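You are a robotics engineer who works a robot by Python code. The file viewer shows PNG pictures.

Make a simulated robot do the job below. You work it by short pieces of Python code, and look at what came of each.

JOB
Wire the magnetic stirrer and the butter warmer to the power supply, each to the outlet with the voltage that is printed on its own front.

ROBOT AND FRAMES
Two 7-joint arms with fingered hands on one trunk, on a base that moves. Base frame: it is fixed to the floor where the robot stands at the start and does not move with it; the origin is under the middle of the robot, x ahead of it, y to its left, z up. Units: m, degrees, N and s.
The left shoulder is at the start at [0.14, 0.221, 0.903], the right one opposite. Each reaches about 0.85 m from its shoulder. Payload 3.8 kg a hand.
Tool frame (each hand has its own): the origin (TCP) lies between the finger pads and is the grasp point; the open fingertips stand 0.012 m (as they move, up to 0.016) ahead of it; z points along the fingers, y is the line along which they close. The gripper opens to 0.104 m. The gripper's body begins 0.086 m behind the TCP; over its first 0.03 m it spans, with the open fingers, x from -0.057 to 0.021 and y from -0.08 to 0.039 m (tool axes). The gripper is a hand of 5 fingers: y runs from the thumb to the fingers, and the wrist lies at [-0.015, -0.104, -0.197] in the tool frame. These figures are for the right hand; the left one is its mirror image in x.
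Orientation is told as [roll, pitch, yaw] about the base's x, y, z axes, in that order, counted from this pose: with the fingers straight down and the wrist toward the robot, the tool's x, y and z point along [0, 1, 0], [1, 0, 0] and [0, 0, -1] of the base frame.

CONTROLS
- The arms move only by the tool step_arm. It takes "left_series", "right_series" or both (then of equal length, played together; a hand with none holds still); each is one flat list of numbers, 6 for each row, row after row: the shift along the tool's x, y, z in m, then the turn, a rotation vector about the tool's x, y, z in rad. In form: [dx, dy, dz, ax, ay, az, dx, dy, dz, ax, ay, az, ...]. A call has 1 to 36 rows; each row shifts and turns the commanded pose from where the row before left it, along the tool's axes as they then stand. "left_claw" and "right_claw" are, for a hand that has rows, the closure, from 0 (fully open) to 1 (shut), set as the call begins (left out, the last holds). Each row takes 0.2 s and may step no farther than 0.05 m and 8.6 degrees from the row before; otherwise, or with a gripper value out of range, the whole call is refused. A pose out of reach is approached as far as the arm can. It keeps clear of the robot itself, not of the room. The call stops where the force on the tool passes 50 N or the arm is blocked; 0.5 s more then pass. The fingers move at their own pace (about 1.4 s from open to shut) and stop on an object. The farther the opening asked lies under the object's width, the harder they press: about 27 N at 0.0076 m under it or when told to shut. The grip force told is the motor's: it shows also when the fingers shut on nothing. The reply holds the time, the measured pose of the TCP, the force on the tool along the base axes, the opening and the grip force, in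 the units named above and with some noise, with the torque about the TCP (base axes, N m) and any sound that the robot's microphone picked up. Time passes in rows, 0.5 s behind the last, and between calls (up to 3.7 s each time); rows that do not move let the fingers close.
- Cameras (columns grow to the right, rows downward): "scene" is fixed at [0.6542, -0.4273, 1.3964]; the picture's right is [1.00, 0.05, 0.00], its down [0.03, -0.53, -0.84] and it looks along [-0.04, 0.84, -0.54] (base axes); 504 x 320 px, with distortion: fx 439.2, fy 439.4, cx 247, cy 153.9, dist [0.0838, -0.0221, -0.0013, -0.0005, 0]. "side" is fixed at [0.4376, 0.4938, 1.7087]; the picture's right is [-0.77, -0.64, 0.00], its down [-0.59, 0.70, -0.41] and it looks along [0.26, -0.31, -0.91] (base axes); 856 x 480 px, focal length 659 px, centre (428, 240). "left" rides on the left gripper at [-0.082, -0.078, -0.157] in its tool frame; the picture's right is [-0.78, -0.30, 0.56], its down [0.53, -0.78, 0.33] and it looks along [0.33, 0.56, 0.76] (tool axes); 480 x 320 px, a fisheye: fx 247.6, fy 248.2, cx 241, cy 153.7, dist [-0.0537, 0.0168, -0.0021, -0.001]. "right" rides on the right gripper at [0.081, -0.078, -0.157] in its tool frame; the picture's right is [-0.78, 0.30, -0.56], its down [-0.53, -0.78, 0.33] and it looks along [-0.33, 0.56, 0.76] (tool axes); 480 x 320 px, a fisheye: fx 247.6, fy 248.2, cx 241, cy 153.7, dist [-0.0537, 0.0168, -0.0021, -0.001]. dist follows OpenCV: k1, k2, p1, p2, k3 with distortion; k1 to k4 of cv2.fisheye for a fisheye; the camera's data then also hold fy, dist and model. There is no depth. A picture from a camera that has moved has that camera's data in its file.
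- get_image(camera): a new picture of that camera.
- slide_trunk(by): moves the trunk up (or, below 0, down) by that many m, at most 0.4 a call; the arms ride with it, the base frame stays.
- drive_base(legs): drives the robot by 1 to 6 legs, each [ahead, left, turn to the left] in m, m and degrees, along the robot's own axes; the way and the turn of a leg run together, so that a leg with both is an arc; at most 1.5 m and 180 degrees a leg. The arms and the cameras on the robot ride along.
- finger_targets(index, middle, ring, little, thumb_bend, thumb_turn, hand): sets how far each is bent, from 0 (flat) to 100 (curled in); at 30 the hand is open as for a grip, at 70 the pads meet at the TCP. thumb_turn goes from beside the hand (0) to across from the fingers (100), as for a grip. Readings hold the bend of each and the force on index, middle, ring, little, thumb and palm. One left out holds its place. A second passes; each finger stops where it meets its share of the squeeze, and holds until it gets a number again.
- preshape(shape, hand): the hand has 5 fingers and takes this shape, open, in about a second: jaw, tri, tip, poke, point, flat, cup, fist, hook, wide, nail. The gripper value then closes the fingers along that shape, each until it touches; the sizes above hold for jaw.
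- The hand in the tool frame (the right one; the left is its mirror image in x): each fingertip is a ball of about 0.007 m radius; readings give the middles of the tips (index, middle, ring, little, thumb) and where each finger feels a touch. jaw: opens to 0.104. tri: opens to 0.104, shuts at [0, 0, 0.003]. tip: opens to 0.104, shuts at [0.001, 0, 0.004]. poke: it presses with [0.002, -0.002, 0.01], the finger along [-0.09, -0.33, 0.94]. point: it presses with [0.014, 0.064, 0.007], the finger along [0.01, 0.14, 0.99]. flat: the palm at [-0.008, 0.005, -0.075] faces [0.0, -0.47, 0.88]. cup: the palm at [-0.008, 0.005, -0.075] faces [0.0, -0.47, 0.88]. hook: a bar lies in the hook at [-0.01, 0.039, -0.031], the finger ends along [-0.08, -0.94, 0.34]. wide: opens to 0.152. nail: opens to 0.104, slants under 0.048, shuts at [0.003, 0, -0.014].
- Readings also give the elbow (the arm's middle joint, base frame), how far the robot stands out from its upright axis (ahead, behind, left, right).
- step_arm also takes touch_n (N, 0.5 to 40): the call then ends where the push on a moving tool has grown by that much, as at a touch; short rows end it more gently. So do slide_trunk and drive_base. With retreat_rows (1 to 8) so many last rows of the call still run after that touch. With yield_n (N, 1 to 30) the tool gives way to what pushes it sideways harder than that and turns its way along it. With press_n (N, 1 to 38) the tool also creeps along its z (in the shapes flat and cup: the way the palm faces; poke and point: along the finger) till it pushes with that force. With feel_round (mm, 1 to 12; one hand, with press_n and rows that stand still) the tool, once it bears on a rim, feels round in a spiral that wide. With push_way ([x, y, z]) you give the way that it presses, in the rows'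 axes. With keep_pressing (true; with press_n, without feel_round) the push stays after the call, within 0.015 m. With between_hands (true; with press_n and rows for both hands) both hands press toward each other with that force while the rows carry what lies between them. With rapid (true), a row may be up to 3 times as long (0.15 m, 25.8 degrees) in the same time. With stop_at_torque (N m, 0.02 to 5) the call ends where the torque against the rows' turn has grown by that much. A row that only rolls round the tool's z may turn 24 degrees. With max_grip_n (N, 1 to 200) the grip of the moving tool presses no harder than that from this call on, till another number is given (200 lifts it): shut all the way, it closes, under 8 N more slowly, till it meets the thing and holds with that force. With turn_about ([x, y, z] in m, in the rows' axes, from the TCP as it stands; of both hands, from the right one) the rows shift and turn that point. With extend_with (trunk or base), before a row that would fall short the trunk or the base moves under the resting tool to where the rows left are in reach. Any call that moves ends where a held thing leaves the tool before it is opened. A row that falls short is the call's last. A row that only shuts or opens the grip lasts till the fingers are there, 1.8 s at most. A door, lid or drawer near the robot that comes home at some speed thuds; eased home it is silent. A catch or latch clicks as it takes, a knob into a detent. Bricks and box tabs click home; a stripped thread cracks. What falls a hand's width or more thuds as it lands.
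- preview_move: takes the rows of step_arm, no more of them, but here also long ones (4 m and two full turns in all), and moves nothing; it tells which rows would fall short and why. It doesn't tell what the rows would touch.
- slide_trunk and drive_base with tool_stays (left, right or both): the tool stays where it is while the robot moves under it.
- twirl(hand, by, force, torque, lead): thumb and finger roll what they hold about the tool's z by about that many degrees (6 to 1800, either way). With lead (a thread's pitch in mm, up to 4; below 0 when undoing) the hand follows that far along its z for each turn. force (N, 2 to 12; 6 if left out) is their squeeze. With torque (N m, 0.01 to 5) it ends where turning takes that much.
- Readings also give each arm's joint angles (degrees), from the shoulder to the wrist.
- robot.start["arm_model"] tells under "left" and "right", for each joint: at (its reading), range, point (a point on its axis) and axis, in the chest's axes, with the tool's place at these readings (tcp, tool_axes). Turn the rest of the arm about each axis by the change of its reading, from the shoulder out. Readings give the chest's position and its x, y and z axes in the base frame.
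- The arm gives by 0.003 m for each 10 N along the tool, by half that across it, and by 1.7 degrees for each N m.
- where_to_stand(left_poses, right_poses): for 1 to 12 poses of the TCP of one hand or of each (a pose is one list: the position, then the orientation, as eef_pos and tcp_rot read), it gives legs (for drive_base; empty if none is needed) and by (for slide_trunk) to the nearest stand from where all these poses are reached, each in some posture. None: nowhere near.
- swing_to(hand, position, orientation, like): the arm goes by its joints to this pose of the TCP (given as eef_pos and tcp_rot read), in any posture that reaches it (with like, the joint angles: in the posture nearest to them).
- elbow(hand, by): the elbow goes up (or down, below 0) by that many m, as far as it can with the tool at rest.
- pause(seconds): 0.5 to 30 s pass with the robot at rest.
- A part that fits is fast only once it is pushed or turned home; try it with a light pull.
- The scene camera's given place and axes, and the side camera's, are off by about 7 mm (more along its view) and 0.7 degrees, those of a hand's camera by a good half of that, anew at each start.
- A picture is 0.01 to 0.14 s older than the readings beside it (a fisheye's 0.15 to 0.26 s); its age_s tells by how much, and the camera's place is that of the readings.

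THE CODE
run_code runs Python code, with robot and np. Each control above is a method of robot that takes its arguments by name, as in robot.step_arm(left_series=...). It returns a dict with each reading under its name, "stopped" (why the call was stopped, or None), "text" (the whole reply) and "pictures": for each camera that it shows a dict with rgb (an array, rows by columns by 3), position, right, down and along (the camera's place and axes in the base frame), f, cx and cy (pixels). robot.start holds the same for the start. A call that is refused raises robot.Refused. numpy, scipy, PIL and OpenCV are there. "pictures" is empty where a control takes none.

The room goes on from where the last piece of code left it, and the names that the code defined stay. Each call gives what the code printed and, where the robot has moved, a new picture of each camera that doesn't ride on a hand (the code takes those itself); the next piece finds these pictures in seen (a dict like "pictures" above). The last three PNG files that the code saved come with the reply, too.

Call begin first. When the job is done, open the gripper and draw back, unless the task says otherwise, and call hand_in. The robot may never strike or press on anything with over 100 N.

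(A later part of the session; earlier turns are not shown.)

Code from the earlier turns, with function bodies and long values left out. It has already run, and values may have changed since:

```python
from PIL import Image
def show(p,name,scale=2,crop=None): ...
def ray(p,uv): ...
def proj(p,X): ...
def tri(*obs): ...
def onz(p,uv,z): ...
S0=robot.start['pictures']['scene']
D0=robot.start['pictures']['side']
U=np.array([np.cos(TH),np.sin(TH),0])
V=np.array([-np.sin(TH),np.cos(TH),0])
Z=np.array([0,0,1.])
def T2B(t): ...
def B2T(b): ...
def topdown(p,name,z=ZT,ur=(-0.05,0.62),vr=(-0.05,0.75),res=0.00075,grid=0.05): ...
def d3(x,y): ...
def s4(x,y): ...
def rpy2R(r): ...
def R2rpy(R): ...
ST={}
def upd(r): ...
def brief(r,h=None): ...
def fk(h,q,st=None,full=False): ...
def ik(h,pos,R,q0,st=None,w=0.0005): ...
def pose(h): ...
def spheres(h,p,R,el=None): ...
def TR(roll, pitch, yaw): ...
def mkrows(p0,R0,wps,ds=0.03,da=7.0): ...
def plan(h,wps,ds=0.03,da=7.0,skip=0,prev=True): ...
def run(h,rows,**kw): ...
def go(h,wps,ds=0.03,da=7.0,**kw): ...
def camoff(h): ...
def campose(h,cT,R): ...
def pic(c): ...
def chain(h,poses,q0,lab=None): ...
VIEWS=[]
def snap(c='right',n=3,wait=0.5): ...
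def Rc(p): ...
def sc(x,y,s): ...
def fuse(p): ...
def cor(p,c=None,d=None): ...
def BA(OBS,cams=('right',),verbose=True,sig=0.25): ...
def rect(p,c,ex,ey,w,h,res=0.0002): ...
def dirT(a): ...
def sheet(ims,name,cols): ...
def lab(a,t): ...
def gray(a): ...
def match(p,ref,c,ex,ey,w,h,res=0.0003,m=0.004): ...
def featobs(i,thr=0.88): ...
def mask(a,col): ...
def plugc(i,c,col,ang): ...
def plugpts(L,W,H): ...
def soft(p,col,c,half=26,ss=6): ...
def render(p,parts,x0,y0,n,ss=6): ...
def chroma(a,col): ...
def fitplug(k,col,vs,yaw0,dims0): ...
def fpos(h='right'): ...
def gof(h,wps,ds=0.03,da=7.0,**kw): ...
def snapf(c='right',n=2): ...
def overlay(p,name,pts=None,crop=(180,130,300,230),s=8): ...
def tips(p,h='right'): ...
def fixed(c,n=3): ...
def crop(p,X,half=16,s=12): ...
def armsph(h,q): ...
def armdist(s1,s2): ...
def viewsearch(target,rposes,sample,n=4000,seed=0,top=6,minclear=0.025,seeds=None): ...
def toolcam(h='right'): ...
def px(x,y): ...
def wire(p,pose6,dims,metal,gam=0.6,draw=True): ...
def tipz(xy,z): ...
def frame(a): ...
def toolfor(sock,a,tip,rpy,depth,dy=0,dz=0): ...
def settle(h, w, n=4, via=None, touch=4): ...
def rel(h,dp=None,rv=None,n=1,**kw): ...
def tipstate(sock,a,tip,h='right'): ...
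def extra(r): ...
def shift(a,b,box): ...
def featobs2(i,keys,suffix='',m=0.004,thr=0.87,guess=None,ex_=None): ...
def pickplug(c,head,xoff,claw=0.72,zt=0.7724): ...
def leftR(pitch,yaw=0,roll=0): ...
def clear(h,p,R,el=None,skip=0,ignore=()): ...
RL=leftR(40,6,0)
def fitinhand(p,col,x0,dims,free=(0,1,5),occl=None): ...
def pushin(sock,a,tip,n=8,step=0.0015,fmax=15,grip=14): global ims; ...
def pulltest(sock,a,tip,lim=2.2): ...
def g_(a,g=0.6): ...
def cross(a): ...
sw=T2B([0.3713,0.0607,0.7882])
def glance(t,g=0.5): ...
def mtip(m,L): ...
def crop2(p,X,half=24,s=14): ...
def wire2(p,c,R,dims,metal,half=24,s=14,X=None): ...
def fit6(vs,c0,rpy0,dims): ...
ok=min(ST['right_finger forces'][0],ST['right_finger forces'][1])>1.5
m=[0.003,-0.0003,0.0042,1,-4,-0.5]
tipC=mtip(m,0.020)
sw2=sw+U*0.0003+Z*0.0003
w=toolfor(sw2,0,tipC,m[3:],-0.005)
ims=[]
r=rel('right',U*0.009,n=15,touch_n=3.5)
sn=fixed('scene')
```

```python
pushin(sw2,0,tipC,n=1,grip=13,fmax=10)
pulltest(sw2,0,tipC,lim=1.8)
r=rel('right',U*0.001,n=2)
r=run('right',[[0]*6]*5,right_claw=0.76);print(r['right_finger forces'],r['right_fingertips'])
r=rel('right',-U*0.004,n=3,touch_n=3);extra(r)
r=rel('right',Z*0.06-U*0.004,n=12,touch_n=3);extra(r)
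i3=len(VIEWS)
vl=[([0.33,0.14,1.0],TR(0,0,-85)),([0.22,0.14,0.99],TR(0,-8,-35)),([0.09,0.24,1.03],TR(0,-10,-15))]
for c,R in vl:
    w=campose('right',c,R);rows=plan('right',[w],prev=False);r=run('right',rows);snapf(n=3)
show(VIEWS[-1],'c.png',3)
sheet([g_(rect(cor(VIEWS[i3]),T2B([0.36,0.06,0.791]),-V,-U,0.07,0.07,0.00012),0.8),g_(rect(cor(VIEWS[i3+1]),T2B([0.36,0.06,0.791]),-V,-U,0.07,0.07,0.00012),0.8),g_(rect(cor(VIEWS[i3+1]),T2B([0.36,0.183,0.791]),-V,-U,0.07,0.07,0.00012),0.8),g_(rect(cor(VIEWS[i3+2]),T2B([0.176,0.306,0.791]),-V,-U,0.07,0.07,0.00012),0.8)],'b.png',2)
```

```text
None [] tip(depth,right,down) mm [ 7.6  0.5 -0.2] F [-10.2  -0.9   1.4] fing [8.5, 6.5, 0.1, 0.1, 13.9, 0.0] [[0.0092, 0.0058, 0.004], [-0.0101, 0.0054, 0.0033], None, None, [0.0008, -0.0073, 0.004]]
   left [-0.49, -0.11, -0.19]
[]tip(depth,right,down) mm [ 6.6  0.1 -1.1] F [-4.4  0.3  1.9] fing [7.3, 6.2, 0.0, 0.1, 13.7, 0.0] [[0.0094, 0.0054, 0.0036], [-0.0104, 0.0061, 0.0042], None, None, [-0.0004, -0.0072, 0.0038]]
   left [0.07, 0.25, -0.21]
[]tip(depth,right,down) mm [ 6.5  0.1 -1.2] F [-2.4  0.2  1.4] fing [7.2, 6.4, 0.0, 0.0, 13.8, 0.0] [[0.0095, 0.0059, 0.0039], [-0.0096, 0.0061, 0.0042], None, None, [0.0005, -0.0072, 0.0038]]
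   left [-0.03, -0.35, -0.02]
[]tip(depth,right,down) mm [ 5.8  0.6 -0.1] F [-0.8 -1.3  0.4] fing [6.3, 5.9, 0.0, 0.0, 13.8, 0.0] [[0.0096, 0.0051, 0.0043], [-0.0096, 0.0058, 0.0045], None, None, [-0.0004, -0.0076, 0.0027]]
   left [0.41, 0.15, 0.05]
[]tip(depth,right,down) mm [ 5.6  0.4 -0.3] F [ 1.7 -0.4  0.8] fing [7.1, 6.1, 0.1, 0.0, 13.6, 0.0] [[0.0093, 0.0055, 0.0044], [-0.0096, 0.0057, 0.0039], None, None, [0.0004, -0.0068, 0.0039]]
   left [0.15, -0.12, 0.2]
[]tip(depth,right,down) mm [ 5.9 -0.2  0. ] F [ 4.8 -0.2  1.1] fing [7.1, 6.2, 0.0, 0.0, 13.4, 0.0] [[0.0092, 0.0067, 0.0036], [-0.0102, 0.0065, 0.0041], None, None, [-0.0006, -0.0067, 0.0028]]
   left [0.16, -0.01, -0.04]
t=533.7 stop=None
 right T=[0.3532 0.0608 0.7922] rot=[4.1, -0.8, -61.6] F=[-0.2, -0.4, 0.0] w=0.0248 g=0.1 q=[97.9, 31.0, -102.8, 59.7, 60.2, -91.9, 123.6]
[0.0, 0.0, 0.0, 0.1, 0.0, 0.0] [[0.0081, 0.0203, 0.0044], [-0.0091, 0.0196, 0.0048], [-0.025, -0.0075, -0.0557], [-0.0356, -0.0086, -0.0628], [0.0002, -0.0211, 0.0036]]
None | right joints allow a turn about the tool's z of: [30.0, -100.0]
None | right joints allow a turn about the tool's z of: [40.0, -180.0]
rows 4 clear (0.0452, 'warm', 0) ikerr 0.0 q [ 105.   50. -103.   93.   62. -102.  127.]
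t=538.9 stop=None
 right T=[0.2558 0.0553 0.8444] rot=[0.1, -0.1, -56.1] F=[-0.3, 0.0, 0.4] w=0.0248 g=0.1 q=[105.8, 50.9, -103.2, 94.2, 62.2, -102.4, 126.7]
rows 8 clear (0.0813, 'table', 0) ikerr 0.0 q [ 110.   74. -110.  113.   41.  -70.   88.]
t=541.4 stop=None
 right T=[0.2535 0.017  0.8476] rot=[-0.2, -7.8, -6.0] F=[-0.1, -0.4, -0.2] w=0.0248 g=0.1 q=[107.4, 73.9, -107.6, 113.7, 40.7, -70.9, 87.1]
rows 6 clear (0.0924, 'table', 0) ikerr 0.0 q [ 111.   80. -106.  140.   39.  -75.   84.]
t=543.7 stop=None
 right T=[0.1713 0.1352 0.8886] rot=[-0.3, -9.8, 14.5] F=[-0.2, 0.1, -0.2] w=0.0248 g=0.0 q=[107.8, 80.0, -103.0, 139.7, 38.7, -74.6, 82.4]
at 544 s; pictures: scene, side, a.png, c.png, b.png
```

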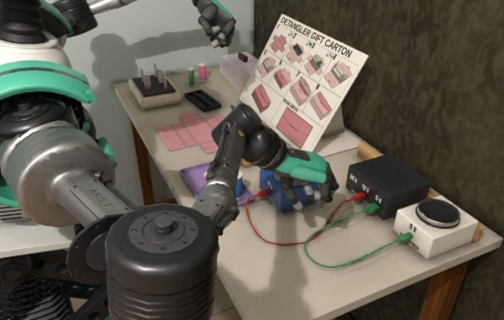

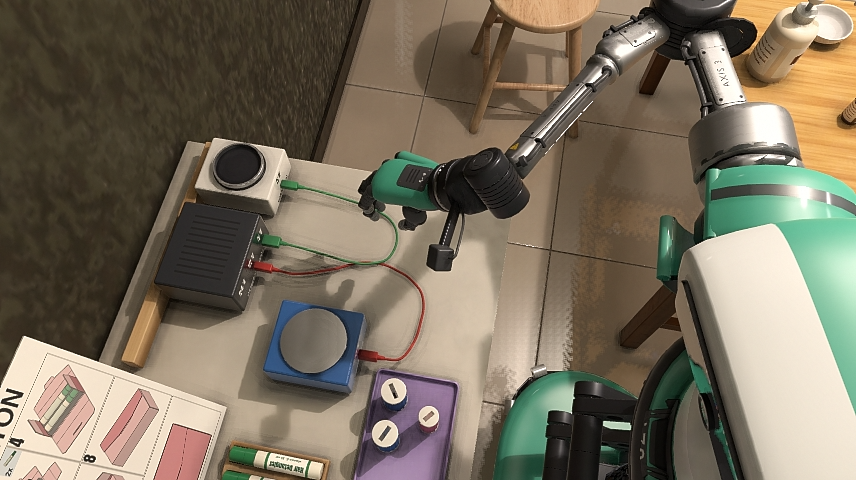

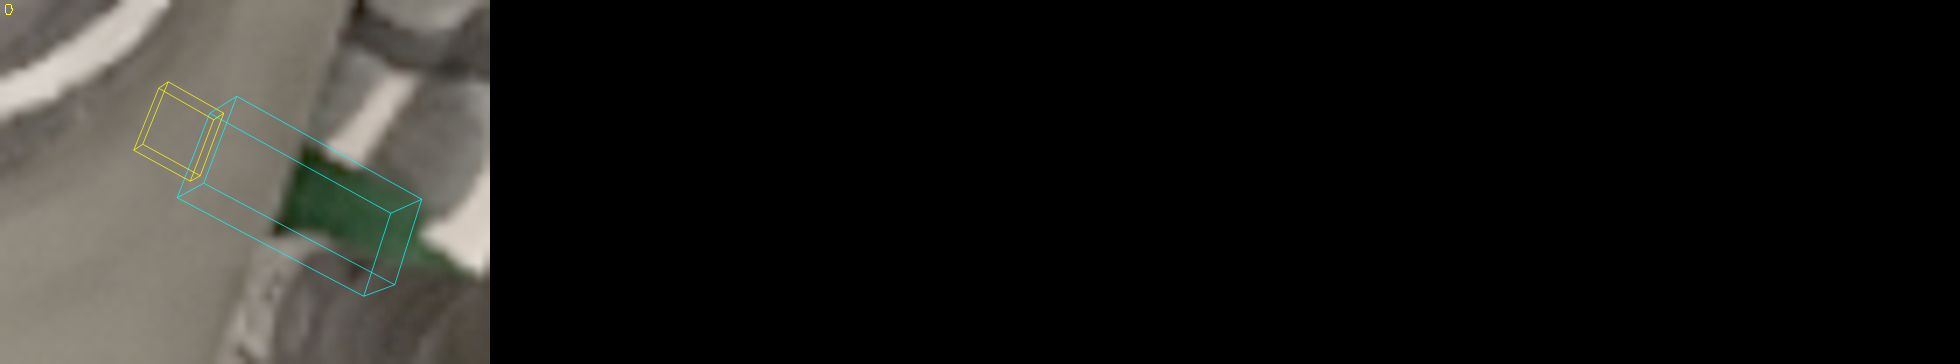

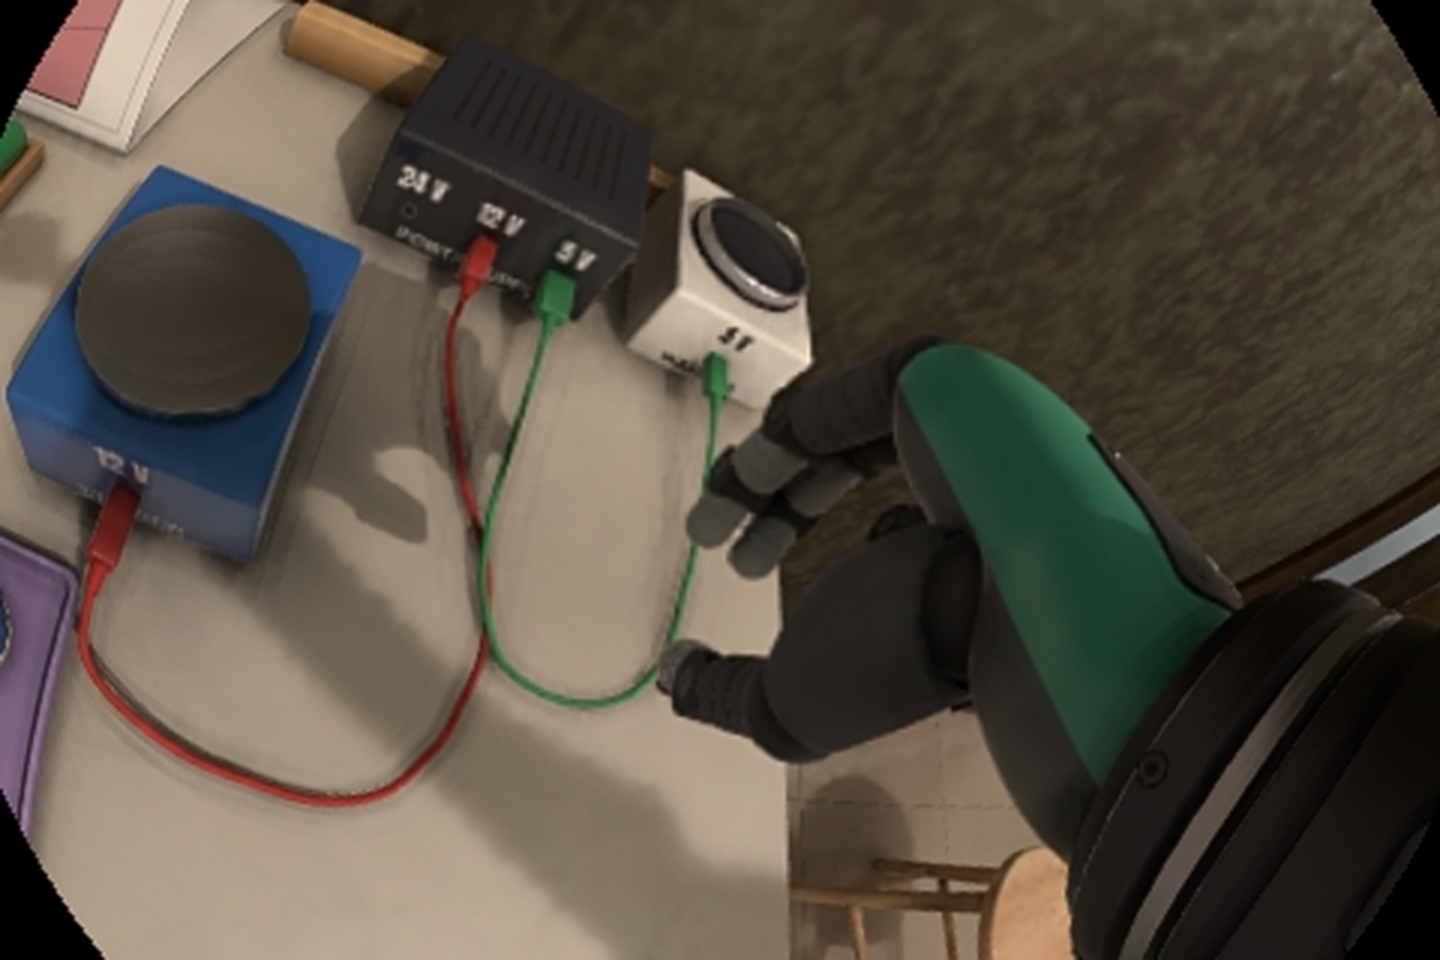

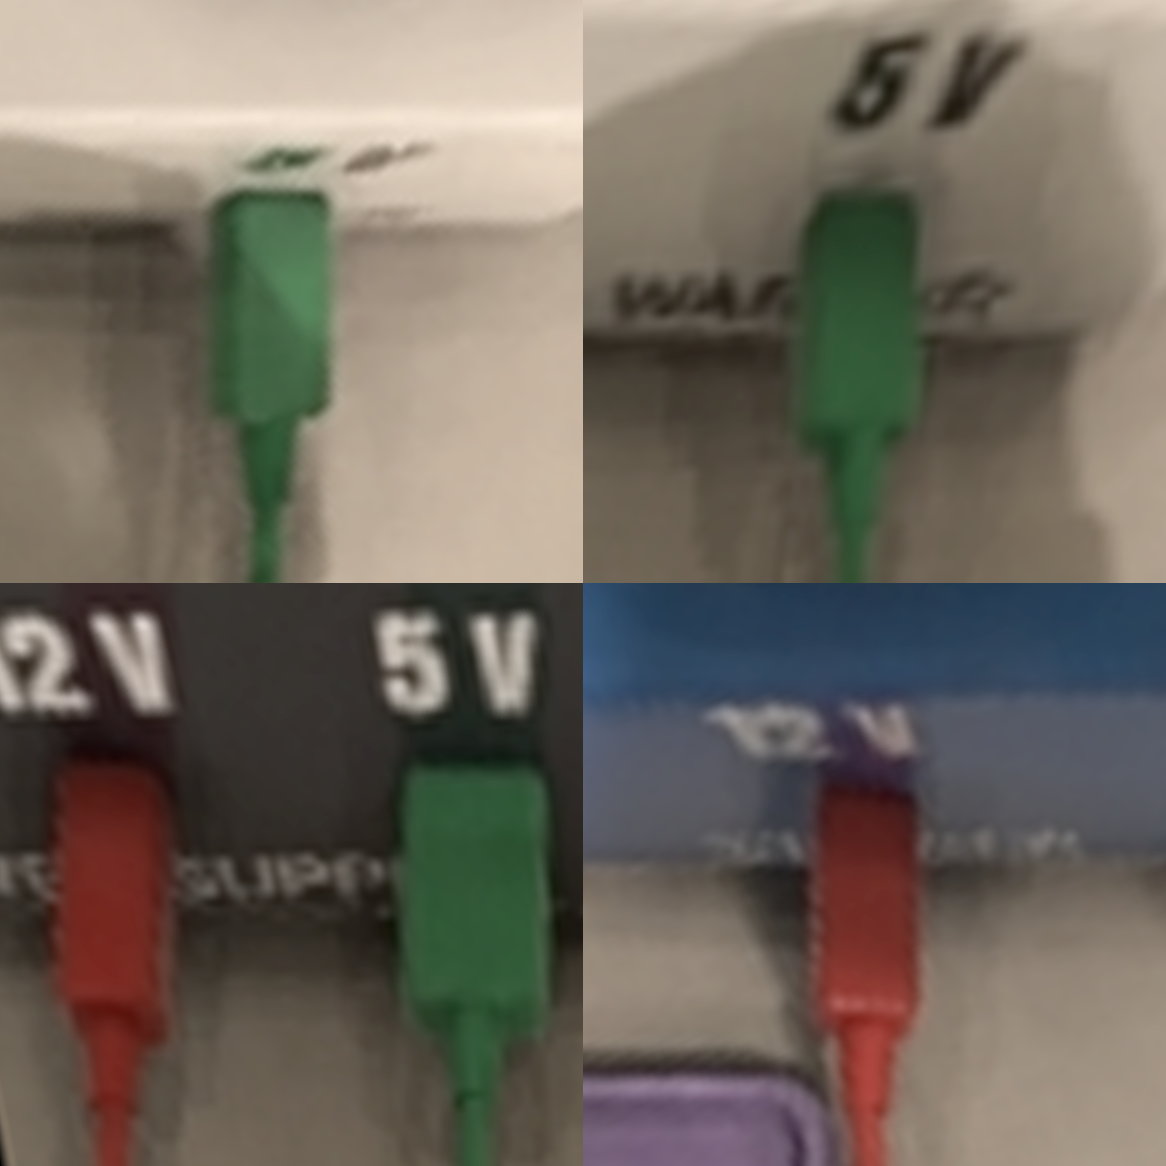

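```python
w=(T2B([0.17,0.02,1.05]),TR(0,-10,0));rows=plan('right',[w]);r=run('right',rows)
r=go('left',[(pose('left')[0]+Z*0.05+V*0.08-U*0.03,RL)])
for h in('left','right'): upd(robot.preshape(shape='jaw',hand=h))
r=robot.step_arm(left_series=[0]*24,right_series=[0]*24,left_claw=0.0,right_claw=0.0);brief(r)
upd(robot.pause(seconds=2))
sd=fixed('side');sn=fixed('scene')
Image.fromarray(np.hstack([D0['rgb'][120:480,0:520],sd['rgb'][120:480,0:520]])).resize((1872,648),Image.LANCZOS).save('a.png')
Image.fromarray(np.hstack([S0['rgb'][0:320,110:504],sn['rgb'][0:320,110:504]])).resize((1970,800),Image.LANCZOS).save('b.png')
```

```text
rows 7 clear (0.1496, 'table', 0) ikerr 0.0 q [124.  97. -87. 125.  80. -71.  29.]
every row is in reach
right fingertips at the last pose, as now bent (base frame): [[0.807, 0.13, 1.048], [0.814, 0.114, 1.048], [0.791, 0.083, 1.102], [0.794, 0.072, 1.108], [0.775, 0.103, 1.042]]
t=546.0 stop=None
 right T=[0.1688 0.0192 1.0503] rot=[-0.1, -10.0, 28.8] F=[1.1, 0.1, -0.4] w=0.0248 g=0.1 q=[121.4, 97.0, -82.6, 124.8, 81.3, -71.6, 29.1]
t=547.3 stop=None
 left T=[0.1502 0.6769 1.0939] rot=[-56.1, 22.8, 5.0] F=[0.0, 0.7, 0.5] w=0.0 g=0.2 q=[86.7, 76.2, -49.4, 90.1, 132.7, -93.5, 31.0]
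t=550.3 stop=None
 left T=[0.1504 0.6768 1.0938] rot=[-56.1, 22.8, 5.0] F=[0.2, -0.6, -0.7] w=0.0966 g=0.0 q=[86.7, 76.1, -49.4, 90.0, 132.7, -93.5, 30.9]
 right T=[0.1686 0.0196 1.05  ] rot=[-0.1, -10.0, 28.7] F=[0.6, -0.5, -0.6] w=0.1028 g=0.0 q=[121.4, 97.0, -82.6, 124.9, 81.2, -71.5, 29.2]
at 554 s; pictures: scene, side, a.png, b.png
```

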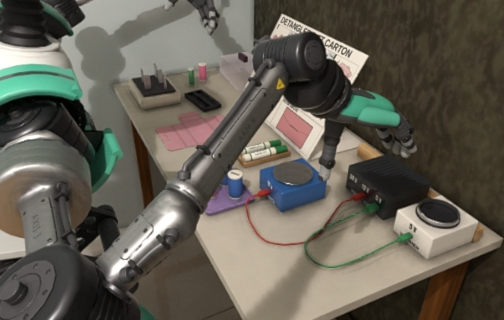

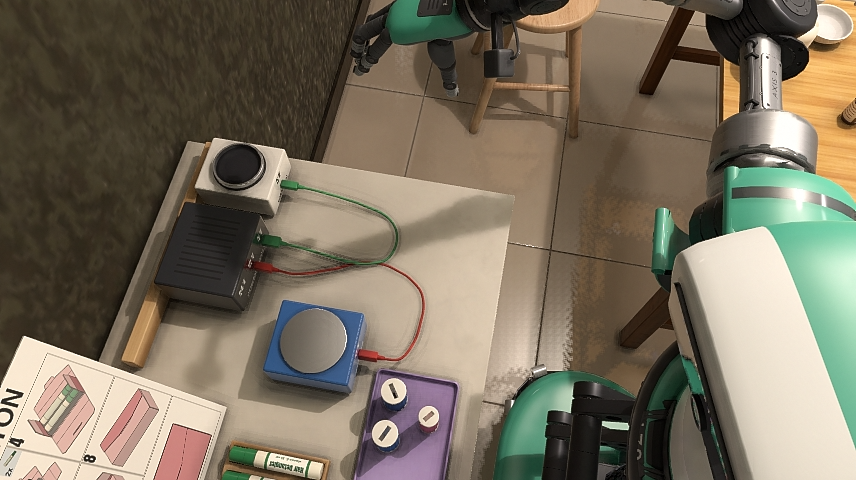

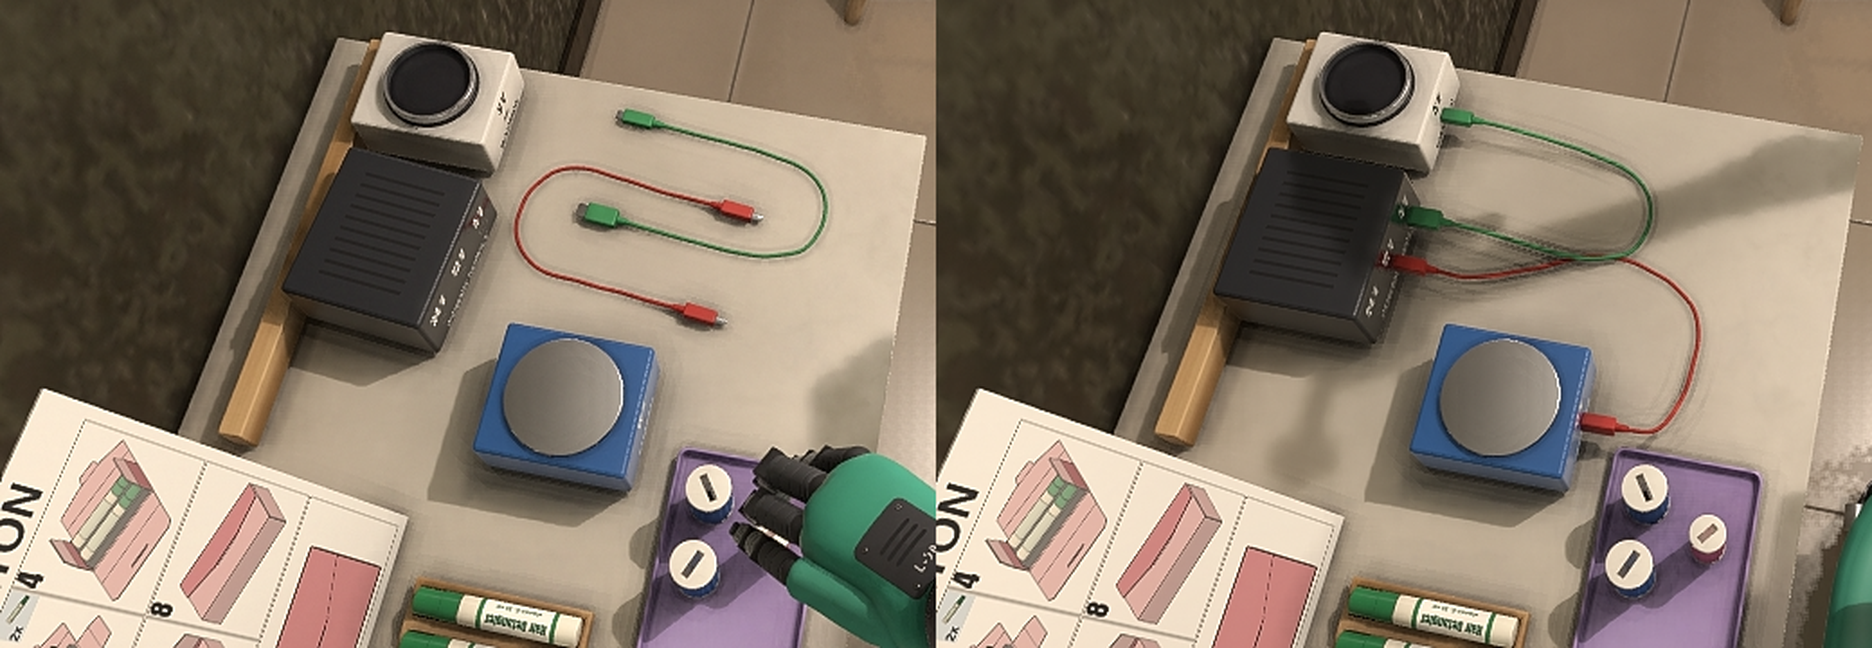

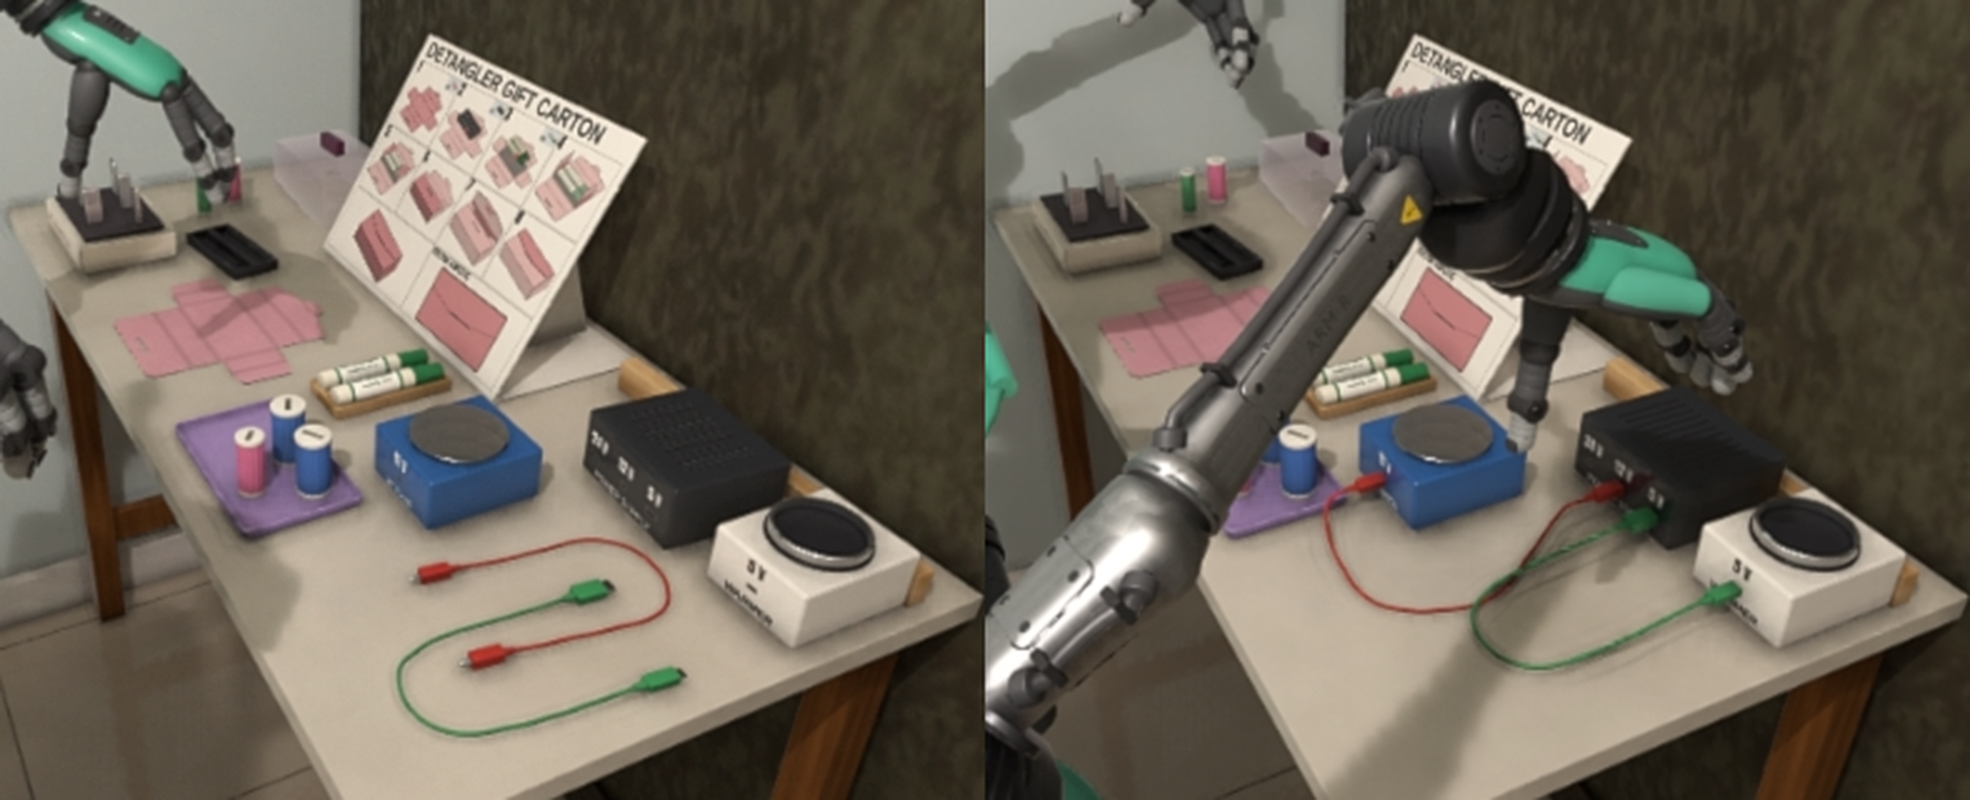

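Request:
hand_in()

```text
Handed in.
```

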